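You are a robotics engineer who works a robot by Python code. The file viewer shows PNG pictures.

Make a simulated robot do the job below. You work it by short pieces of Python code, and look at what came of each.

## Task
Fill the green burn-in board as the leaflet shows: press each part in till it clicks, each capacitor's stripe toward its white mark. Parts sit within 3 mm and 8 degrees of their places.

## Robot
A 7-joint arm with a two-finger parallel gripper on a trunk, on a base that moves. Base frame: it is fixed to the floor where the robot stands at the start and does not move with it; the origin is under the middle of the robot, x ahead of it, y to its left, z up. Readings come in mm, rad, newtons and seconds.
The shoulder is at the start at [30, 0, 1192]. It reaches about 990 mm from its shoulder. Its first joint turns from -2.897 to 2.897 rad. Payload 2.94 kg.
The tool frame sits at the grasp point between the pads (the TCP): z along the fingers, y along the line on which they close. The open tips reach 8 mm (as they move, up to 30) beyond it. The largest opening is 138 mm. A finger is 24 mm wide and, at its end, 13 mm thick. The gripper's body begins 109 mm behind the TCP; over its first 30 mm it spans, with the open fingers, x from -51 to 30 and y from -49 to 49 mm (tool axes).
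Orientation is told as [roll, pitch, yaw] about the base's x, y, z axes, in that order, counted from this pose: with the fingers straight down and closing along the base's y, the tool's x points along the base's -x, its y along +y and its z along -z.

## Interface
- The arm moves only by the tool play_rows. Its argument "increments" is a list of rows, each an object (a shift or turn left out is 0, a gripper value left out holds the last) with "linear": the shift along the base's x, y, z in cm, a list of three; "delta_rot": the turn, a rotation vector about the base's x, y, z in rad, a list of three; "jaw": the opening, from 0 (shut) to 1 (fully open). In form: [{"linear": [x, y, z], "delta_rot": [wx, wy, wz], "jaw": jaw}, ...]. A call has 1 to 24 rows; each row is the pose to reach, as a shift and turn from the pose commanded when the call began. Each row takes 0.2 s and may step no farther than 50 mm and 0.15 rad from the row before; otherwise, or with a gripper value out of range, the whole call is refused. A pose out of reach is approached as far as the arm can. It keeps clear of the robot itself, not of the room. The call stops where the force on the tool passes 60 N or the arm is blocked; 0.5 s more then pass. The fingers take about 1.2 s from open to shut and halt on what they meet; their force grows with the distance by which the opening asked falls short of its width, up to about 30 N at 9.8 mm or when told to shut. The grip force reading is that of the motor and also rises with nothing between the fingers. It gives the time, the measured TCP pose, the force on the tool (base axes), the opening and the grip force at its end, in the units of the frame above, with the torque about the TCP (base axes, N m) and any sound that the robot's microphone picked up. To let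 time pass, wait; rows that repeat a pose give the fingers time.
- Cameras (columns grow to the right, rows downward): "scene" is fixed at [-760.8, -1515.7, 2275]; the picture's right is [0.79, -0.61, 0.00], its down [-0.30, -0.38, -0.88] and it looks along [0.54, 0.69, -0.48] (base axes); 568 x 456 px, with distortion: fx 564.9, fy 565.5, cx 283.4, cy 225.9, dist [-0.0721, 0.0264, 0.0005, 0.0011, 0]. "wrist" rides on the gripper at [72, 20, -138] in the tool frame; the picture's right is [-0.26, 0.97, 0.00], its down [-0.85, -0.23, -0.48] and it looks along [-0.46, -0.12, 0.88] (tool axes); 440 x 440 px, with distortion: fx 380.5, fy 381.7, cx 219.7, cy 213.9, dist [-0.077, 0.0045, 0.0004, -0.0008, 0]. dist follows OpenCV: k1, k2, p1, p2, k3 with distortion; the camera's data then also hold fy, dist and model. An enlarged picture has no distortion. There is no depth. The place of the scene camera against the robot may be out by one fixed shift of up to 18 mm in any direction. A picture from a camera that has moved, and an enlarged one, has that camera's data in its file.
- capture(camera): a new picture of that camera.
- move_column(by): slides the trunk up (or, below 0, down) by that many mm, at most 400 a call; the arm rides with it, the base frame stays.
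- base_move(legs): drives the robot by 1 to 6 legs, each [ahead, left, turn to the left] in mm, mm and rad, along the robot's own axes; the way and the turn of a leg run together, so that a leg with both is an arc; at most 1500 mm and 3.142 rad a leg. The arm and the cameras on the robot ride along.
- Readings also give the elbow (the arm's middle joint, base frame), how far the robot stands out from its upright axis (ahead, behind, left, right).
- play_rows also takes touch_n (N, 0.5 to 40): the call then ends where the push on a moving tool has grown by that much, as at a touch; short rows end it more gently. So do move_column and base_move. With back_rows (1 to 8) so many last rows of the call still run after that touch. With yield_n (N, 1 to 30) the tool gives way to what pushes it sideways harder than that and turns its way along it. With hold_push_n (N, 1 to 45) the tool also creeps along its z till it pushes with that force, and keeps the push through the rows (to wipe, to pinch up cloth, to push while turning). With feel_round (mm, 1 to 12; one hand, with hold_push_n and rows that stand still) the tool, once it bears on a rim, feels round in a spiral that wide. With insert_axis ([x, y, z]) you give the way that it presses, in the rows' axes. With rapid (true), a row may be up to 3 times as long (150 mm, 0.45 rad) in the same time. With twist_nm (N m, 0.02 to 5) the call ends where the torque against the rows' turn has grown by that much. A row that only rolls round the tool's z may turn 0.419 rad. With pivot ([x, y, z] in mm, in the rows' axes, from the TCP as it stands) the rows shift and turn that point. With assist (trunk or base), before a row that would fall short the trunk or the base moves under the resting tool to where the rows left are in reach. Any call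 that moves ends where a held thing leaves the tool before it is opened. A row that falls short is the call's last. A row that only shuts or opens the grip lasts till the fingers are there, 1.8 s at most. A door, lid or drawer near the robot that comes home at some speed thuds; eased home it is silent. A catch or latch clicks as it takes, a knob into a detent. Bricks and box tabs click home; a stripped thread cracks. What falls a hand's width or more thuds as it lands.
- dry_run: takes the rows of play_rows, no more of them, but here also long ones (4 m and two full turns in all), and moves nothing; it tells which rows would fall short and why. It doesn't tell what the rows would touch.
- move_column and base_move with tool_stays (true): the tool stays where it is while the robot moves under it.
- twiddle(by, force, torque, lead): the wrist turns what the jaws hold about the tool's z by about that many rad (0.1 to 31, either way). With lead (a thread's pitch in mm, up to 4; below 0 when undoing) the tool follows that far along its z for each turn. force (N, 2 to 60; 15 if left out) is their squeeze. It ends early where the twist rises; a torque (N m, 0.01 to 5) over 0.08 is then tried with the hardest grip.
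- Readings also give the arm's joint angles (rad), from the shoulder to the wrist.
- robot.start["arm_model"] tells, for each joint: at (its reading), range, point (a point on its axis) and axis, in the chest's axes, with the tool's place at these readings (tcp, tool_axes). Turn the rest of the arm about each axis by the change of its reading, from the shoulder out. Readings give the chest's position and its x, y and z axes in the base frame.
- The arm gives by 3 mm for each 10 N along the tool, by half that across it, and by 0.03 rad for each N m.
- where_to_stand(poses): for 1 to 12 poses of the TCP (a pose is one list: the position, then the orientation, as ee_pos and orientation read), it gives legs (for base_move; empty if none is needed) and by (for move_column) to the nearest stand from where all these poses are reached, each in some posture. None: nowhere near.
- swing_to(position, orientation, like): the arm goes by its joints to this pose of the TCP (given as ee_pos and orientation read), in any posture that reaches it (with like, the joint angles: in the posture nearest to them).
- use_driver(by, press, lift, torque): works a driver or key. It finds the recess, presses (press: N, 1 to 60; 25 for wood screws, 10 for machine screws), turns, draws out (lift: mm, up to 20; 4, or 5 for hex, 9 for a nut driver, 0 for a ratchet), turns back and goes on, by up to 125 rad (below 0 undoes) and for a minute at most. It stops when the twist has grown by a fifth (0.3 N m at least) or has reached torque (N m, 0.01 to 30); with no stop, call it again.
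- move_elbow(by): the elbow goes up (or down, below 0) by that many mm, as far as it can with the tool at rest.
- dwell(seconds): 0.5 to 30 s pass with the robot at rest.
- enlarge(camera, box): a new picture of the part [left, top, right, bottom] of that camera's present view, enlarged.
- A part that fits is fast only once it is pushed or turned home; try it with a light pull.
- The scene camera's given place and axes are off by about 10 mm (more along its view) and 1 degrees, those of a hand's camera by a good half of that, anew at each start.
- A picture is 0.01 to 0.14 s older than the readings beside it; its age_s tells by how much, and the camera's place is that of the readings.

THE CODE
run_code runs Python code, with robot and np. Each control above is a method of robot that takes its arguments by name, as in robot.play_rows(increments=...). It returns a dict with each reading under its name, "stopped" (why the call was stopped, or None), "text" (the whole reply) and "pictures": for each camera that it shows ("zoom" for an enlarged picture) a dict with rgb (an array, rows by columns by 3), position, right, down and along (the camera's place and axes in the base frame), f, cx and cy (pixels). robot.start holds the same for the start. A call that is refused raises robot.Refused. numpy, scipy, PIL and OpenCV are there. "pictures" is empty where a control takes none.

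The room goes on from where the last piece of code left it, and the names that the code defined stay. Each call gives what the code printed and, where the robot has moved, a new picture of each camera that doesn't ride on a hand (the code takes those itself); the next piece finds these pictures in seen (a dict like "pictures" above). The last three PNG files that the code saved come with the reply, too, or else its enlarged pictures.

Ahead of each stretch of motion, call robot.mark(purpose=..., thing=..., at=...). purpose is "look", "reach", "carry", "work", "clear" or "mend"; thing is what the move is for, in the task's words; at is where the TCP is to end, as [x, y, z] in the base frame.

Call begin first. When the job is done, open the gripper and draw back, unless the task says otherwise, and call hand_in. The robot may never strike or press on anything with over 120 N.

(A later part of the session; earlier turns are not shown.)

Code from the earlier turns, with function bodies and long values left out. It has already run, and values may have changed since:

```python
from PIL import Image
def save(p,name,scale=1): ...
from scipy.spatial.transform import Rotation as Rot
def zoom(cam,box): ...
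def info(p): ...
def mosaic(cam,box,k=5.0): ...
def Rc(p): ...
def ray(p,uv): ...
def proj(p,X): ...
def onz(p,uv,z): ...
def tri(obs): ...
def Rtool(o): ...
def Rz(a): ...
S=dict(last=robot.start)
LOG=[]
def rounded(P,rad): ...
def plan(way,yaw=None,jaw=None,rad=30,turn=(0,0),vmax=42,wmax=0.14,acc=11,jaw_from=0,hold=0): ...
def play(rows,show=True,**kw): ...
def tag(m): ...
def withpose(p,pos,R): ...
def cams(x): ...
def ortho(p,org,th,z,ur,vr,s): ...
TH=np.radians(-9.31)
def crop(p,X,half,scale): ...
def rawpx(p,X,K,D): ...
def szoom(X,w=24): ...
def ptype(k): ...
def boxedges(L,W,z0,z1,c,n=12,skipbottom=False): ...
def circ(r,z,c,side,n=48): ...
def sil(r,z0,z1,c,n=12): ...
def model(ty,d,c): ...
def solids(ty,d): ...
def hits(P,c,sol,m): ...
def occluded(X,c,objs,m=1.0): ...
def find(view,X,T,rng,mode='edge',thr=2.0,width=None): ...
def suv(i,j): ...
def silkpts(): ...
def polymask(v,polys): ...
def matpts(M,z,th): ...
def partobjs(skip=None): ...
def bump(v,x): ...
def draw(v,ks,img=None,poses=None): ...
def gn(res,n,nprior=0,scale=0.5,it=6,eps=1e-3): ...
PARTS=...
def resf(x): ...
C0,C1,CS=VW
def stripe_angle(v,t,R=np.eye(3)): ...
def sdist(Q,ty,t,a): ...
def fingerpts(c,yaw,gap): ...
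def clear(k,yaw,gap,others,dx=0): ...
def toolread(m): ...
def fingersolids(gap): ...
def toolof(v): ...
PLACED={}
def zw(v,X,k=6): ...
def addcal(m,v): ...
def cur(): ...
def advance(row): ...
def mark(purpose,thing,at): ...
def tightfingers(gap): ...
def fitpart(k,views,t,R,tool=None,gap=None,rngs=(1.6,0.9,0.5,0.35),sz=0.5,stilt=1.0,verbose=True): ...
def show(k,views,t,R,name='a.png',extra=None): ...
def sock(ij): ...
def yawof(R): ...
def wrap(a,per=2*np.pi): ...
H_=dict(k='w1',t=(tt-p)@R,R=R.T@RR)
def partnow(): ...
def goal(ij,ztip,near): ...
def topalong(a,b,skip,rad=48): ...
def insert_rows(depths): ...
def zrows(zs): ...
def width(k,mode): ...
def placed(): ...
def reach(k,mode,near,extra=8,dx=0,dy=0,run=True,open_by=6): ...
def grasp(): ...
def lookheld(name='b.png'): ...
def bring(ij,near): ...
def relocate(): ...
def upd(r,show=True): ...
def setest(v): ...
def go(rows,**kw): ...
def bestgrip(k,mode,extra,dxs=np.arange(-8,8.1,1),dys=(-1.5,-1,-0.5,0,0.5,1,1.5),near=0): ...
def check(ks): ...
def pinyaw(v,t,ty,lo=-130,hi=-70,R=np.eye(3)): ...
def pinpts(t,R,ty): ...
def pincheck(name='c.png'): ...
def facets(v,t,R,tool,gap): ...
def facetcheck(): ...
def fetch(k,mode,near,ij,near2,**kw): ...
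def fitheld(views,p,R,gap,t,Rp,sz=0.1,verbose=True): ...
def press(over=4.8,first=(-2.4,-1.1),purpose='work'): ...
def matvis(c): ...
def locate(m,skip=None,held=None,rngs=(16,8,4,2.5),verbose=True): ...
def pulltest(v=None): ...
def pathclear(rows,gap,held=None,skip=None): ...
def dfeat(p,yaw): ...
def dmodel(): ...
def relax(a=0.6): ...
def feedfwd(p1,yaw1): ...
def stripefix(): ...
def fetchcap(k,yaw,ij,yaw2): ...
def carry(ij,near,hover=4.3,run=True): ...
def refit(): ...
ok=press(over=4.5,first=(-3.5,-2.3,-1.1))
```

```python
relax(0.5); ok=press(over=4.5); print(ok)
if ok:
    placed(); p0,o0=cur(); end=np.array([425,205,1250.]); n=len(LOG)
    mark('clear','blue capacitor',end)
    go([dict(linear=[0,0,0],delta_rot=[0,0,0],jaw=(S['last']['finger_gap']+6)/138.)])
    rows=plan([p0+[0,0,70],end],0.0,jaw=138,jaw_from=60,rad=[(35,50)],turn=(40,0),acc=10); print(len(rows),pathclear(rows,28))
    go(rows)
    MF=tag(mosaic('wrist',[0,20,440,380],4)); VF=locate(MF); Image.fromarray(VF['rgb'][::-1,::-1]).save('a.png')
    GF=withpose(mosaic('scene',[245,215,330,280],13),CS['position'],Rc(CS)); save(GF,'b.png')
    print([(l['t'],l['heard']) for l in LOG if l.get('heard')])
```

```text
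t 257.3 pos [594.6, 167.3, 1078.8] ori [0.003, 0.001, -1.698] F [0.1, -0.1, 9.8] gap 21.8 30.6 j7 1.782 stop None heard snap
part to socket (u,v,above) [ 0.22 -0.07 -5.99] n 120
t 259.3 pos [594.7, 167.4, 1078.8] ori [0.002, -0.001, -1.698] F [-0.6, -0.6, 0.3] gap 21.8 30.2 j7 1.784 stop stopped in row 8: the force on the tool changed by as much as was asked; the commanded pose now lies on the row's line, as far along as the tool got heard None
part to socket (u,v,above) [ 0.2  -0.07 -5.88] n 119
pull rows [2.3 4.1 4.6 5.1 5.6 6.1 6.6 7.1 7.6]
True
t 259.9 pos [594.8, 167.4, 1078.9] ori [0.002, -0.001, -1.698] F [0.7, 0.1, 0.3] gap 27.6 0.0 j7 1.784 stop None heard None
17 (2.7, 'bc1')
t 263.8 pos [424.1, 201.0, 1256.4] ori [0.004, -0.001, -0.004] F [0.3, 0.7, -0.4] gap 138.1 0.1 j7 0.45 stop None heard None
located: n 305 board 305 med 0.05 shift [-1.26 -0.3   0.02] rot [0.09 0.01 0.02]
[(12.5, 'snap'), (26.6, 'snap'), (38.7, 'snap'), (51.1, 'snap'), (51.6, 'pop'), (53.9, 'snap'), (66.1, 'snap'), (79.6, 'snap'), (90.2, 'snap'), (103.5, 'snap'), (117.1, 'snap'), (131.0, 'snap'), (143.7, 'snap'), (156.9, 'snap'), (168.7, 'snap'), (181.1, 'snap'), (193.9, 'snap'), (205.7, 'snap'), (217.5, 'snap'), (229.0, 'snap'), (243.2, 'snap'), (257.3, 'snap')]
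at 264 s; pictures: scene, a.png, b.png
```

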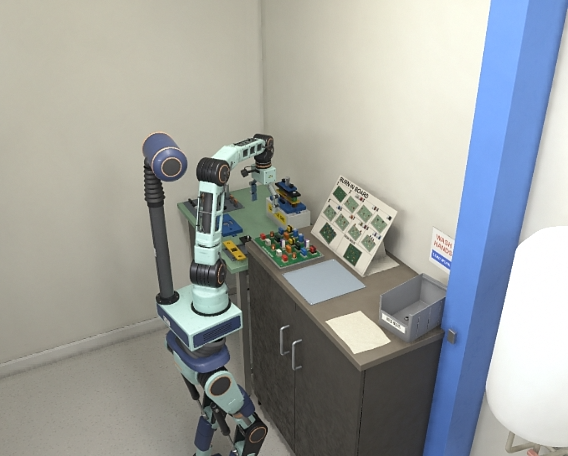

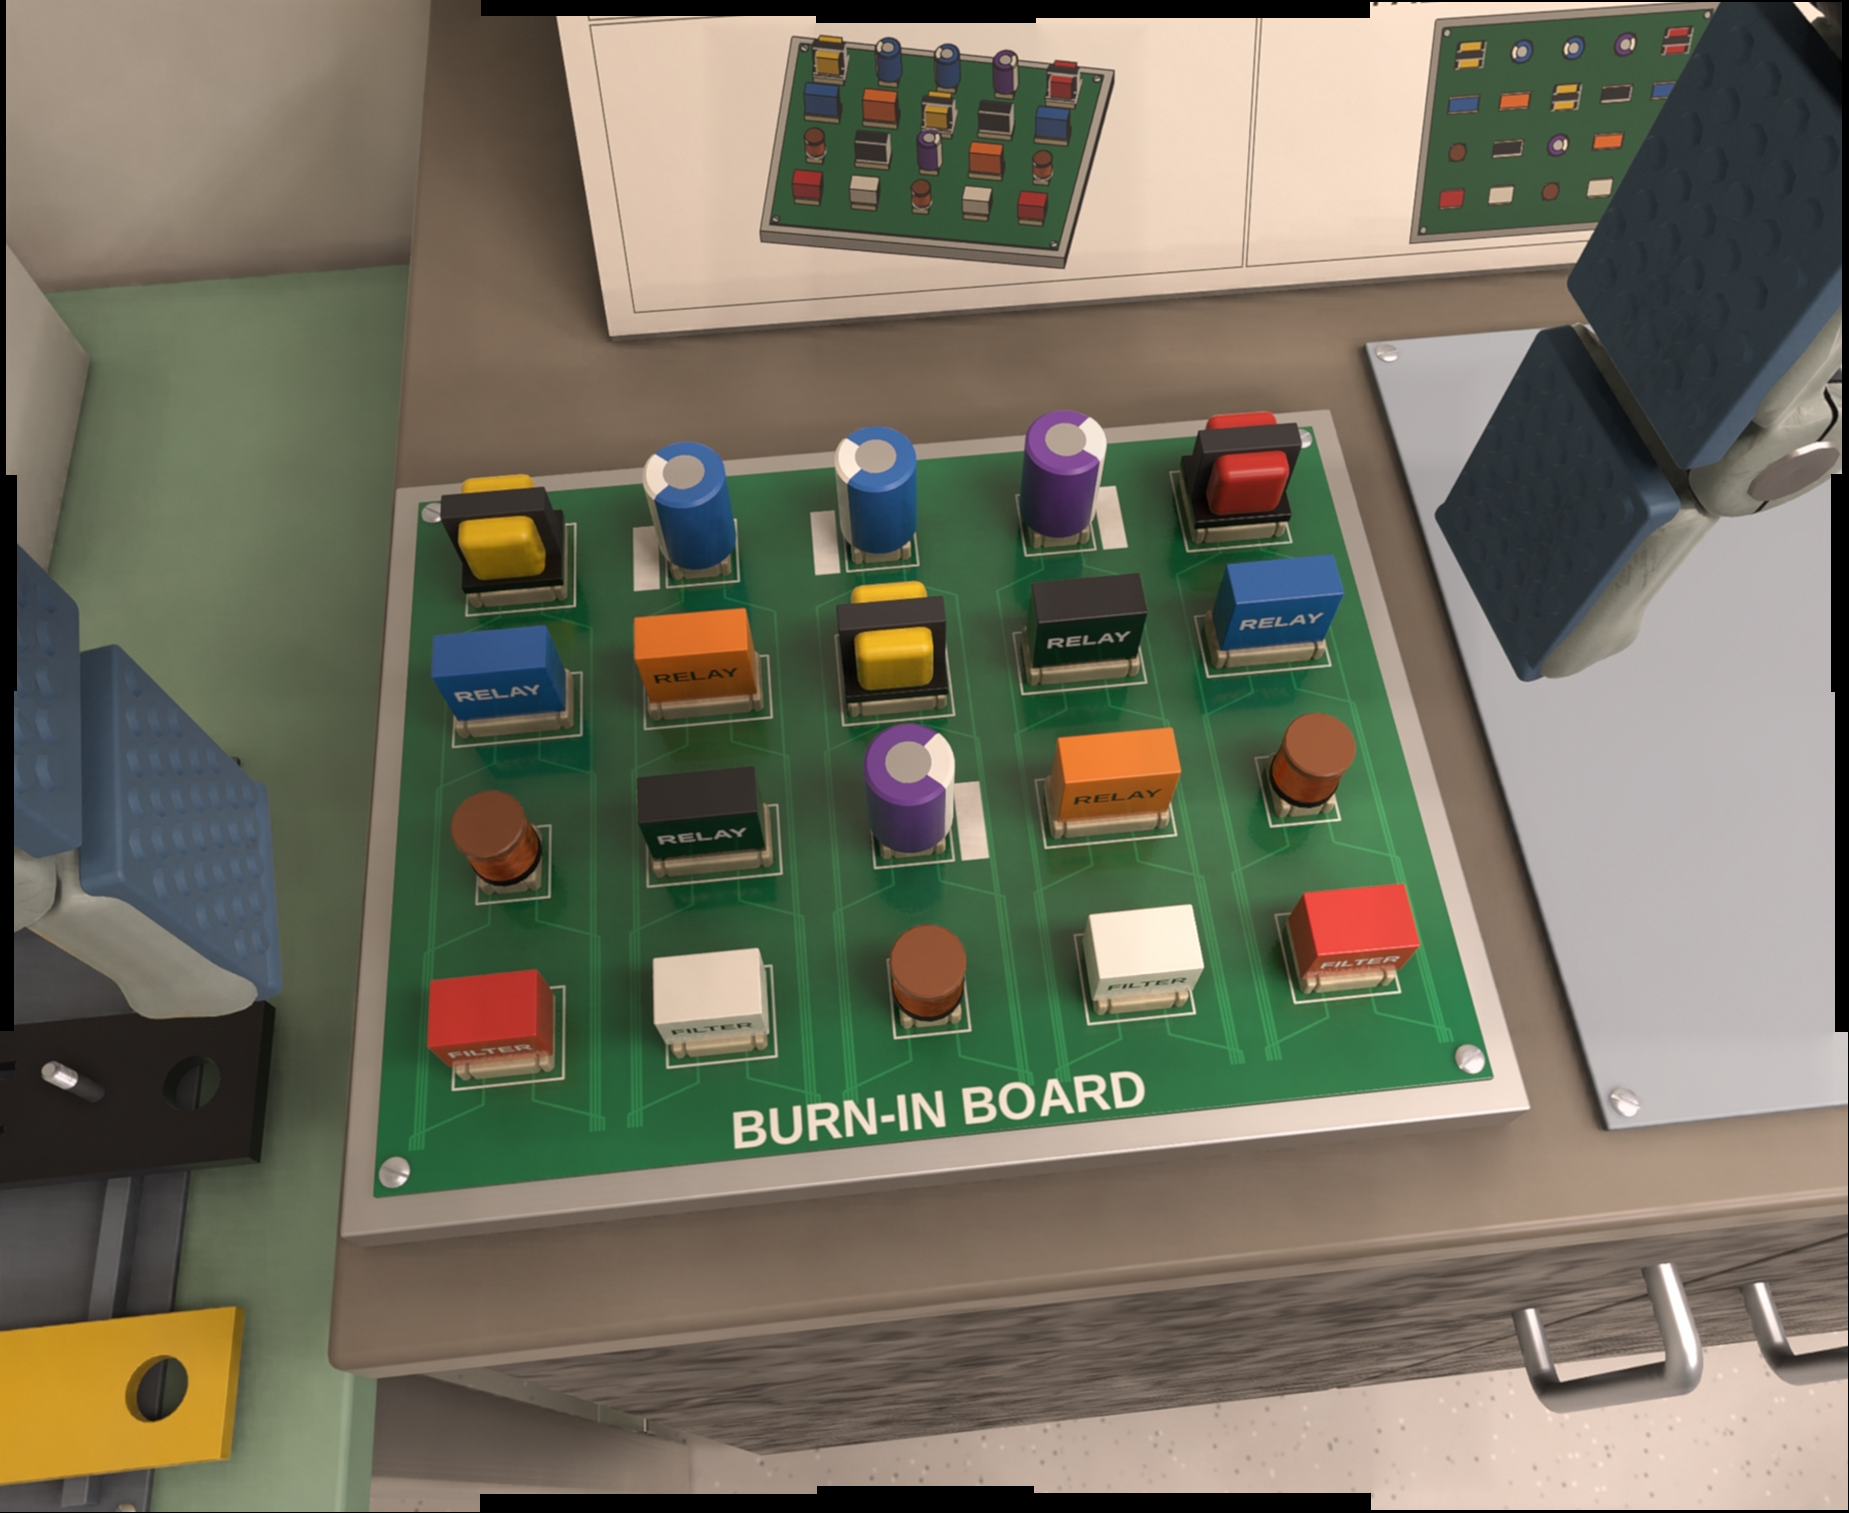

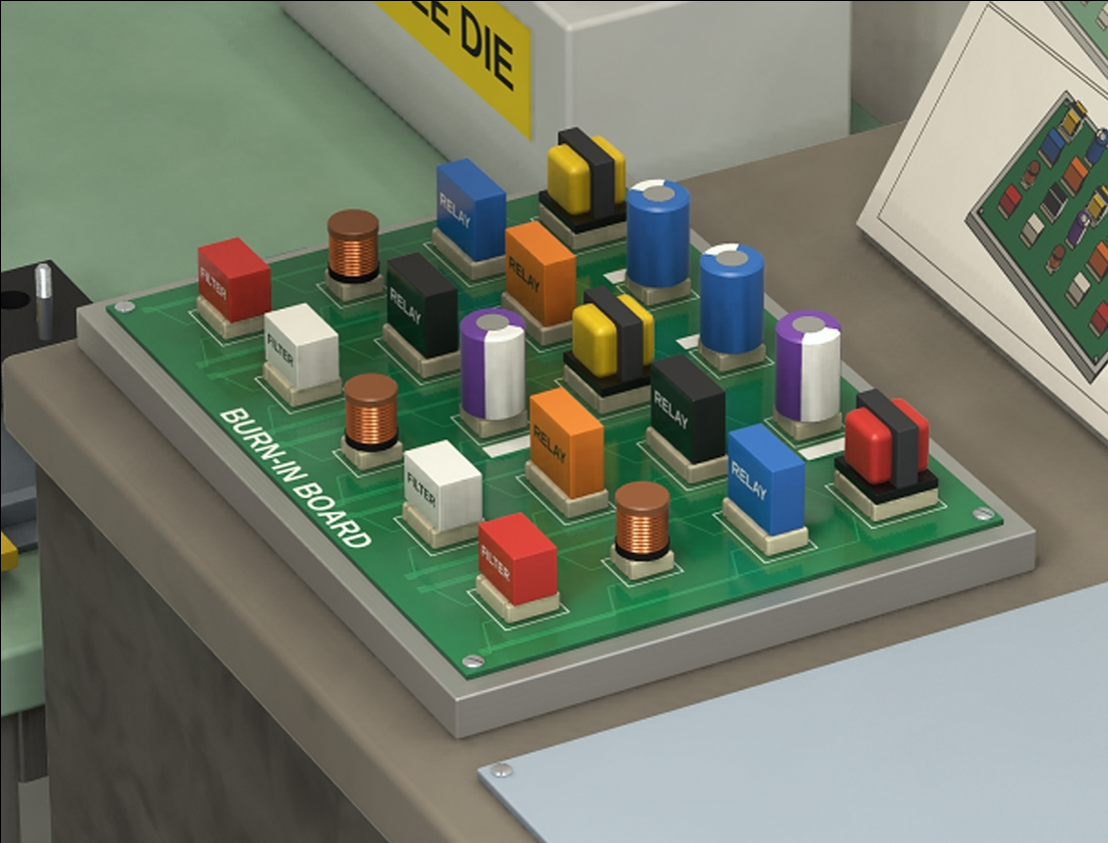

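```python
for k,ij in PLACED.items():
    t,a=PARTS[k]; t2,R2=fitpart(k,[VF,GF],t,Rz(a),sz=3,verbose=False)
    e=np.degrees(Rot.from_matrix(R2@Rz(a).T).as_rotvec())
    if ptype(k)=='cap': e[2]=np.degrees(stripe_angle(VF,t2,R2)[0])
    print(k,ij,(t2-t)@Rz(TH),e)
print(len(PLACED),max(np.linalg.norm(l['ft_force']) for l in LOG))
```

```text
w1 (0, 1) [0.08 0.02 0.27] [-0.15 -0.3  -0.43]
w2 (0, 3) [0.06 0.2  0.32] [ 0.44 -0.22  0.07]
r2 (0, 0) [0.03 0.26 0.24] [ 0.31  0.01 -0.03]
r1 (0, 4) [0.  0.1 0.3] [ 0.36  0.03 -0.36]
ind3 (1, 0) [0.12 0.22 0.36] [ 0.47 -0.47  0.  ]
ind2 (0, 2) [0.13 0.19 0.39] [ 0.53 -0.67 -0.  ]
ind1 (1, 4) [0.19 0.02 0.34] [-0.07 -0.68  0.  ]
k1 (1, 1) [0.2  0.12 0.11] [ 0.13 -0.27  0.12]
k2 (2, 3) [0.28 0.1  0.03] [-0.13 -0.67 -0.06]
b2 (2, 0) [ 0.29 -0.06  0.04] [ 0.15 -0.31  0.1 ]
b1 (2, 4) [0.19 0.01 0.12] [ 0.27 -0.05  0.29]
or2 (1, 3) [ 0.1  -0.11  0.15] [ 0.36 -0.45 -0.26]
or1 (2, 1) [0.15 0.19 0.17] [ 0.07 -0.5  -0.56]
yx2 (2, 2) [-0.02  0.17  0.24] [ 0.05 -0.02 -0.37]
yx1 (3, 0) [0.03 0.09 0.23] [ 0.09 -0.26 -0.18]
rx (3, 4) [0.06 0.11 0.14] [ 0.15 -0.03 -0.78]
pc2 (1, 2) [ 0.17 -0.15  0.04] [-0.28 -0.34  0.25]
pc1 (3, 3) [0.16 0.04 0.07] [-0.07 -0.24  0.5 ]
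bc2 (3, 1) [0.18 0.28 0.09] [ 0.92 -0.44  0.25]
bc1 (3, 2) [0.25 0.08 0.05] [ 0.11 -0.66 -0.5 ]
20 12.280065146407
at 264 s; pictures: none, as the robot has not moved
```

Request:
hand_in()

```text
Handed in.
```

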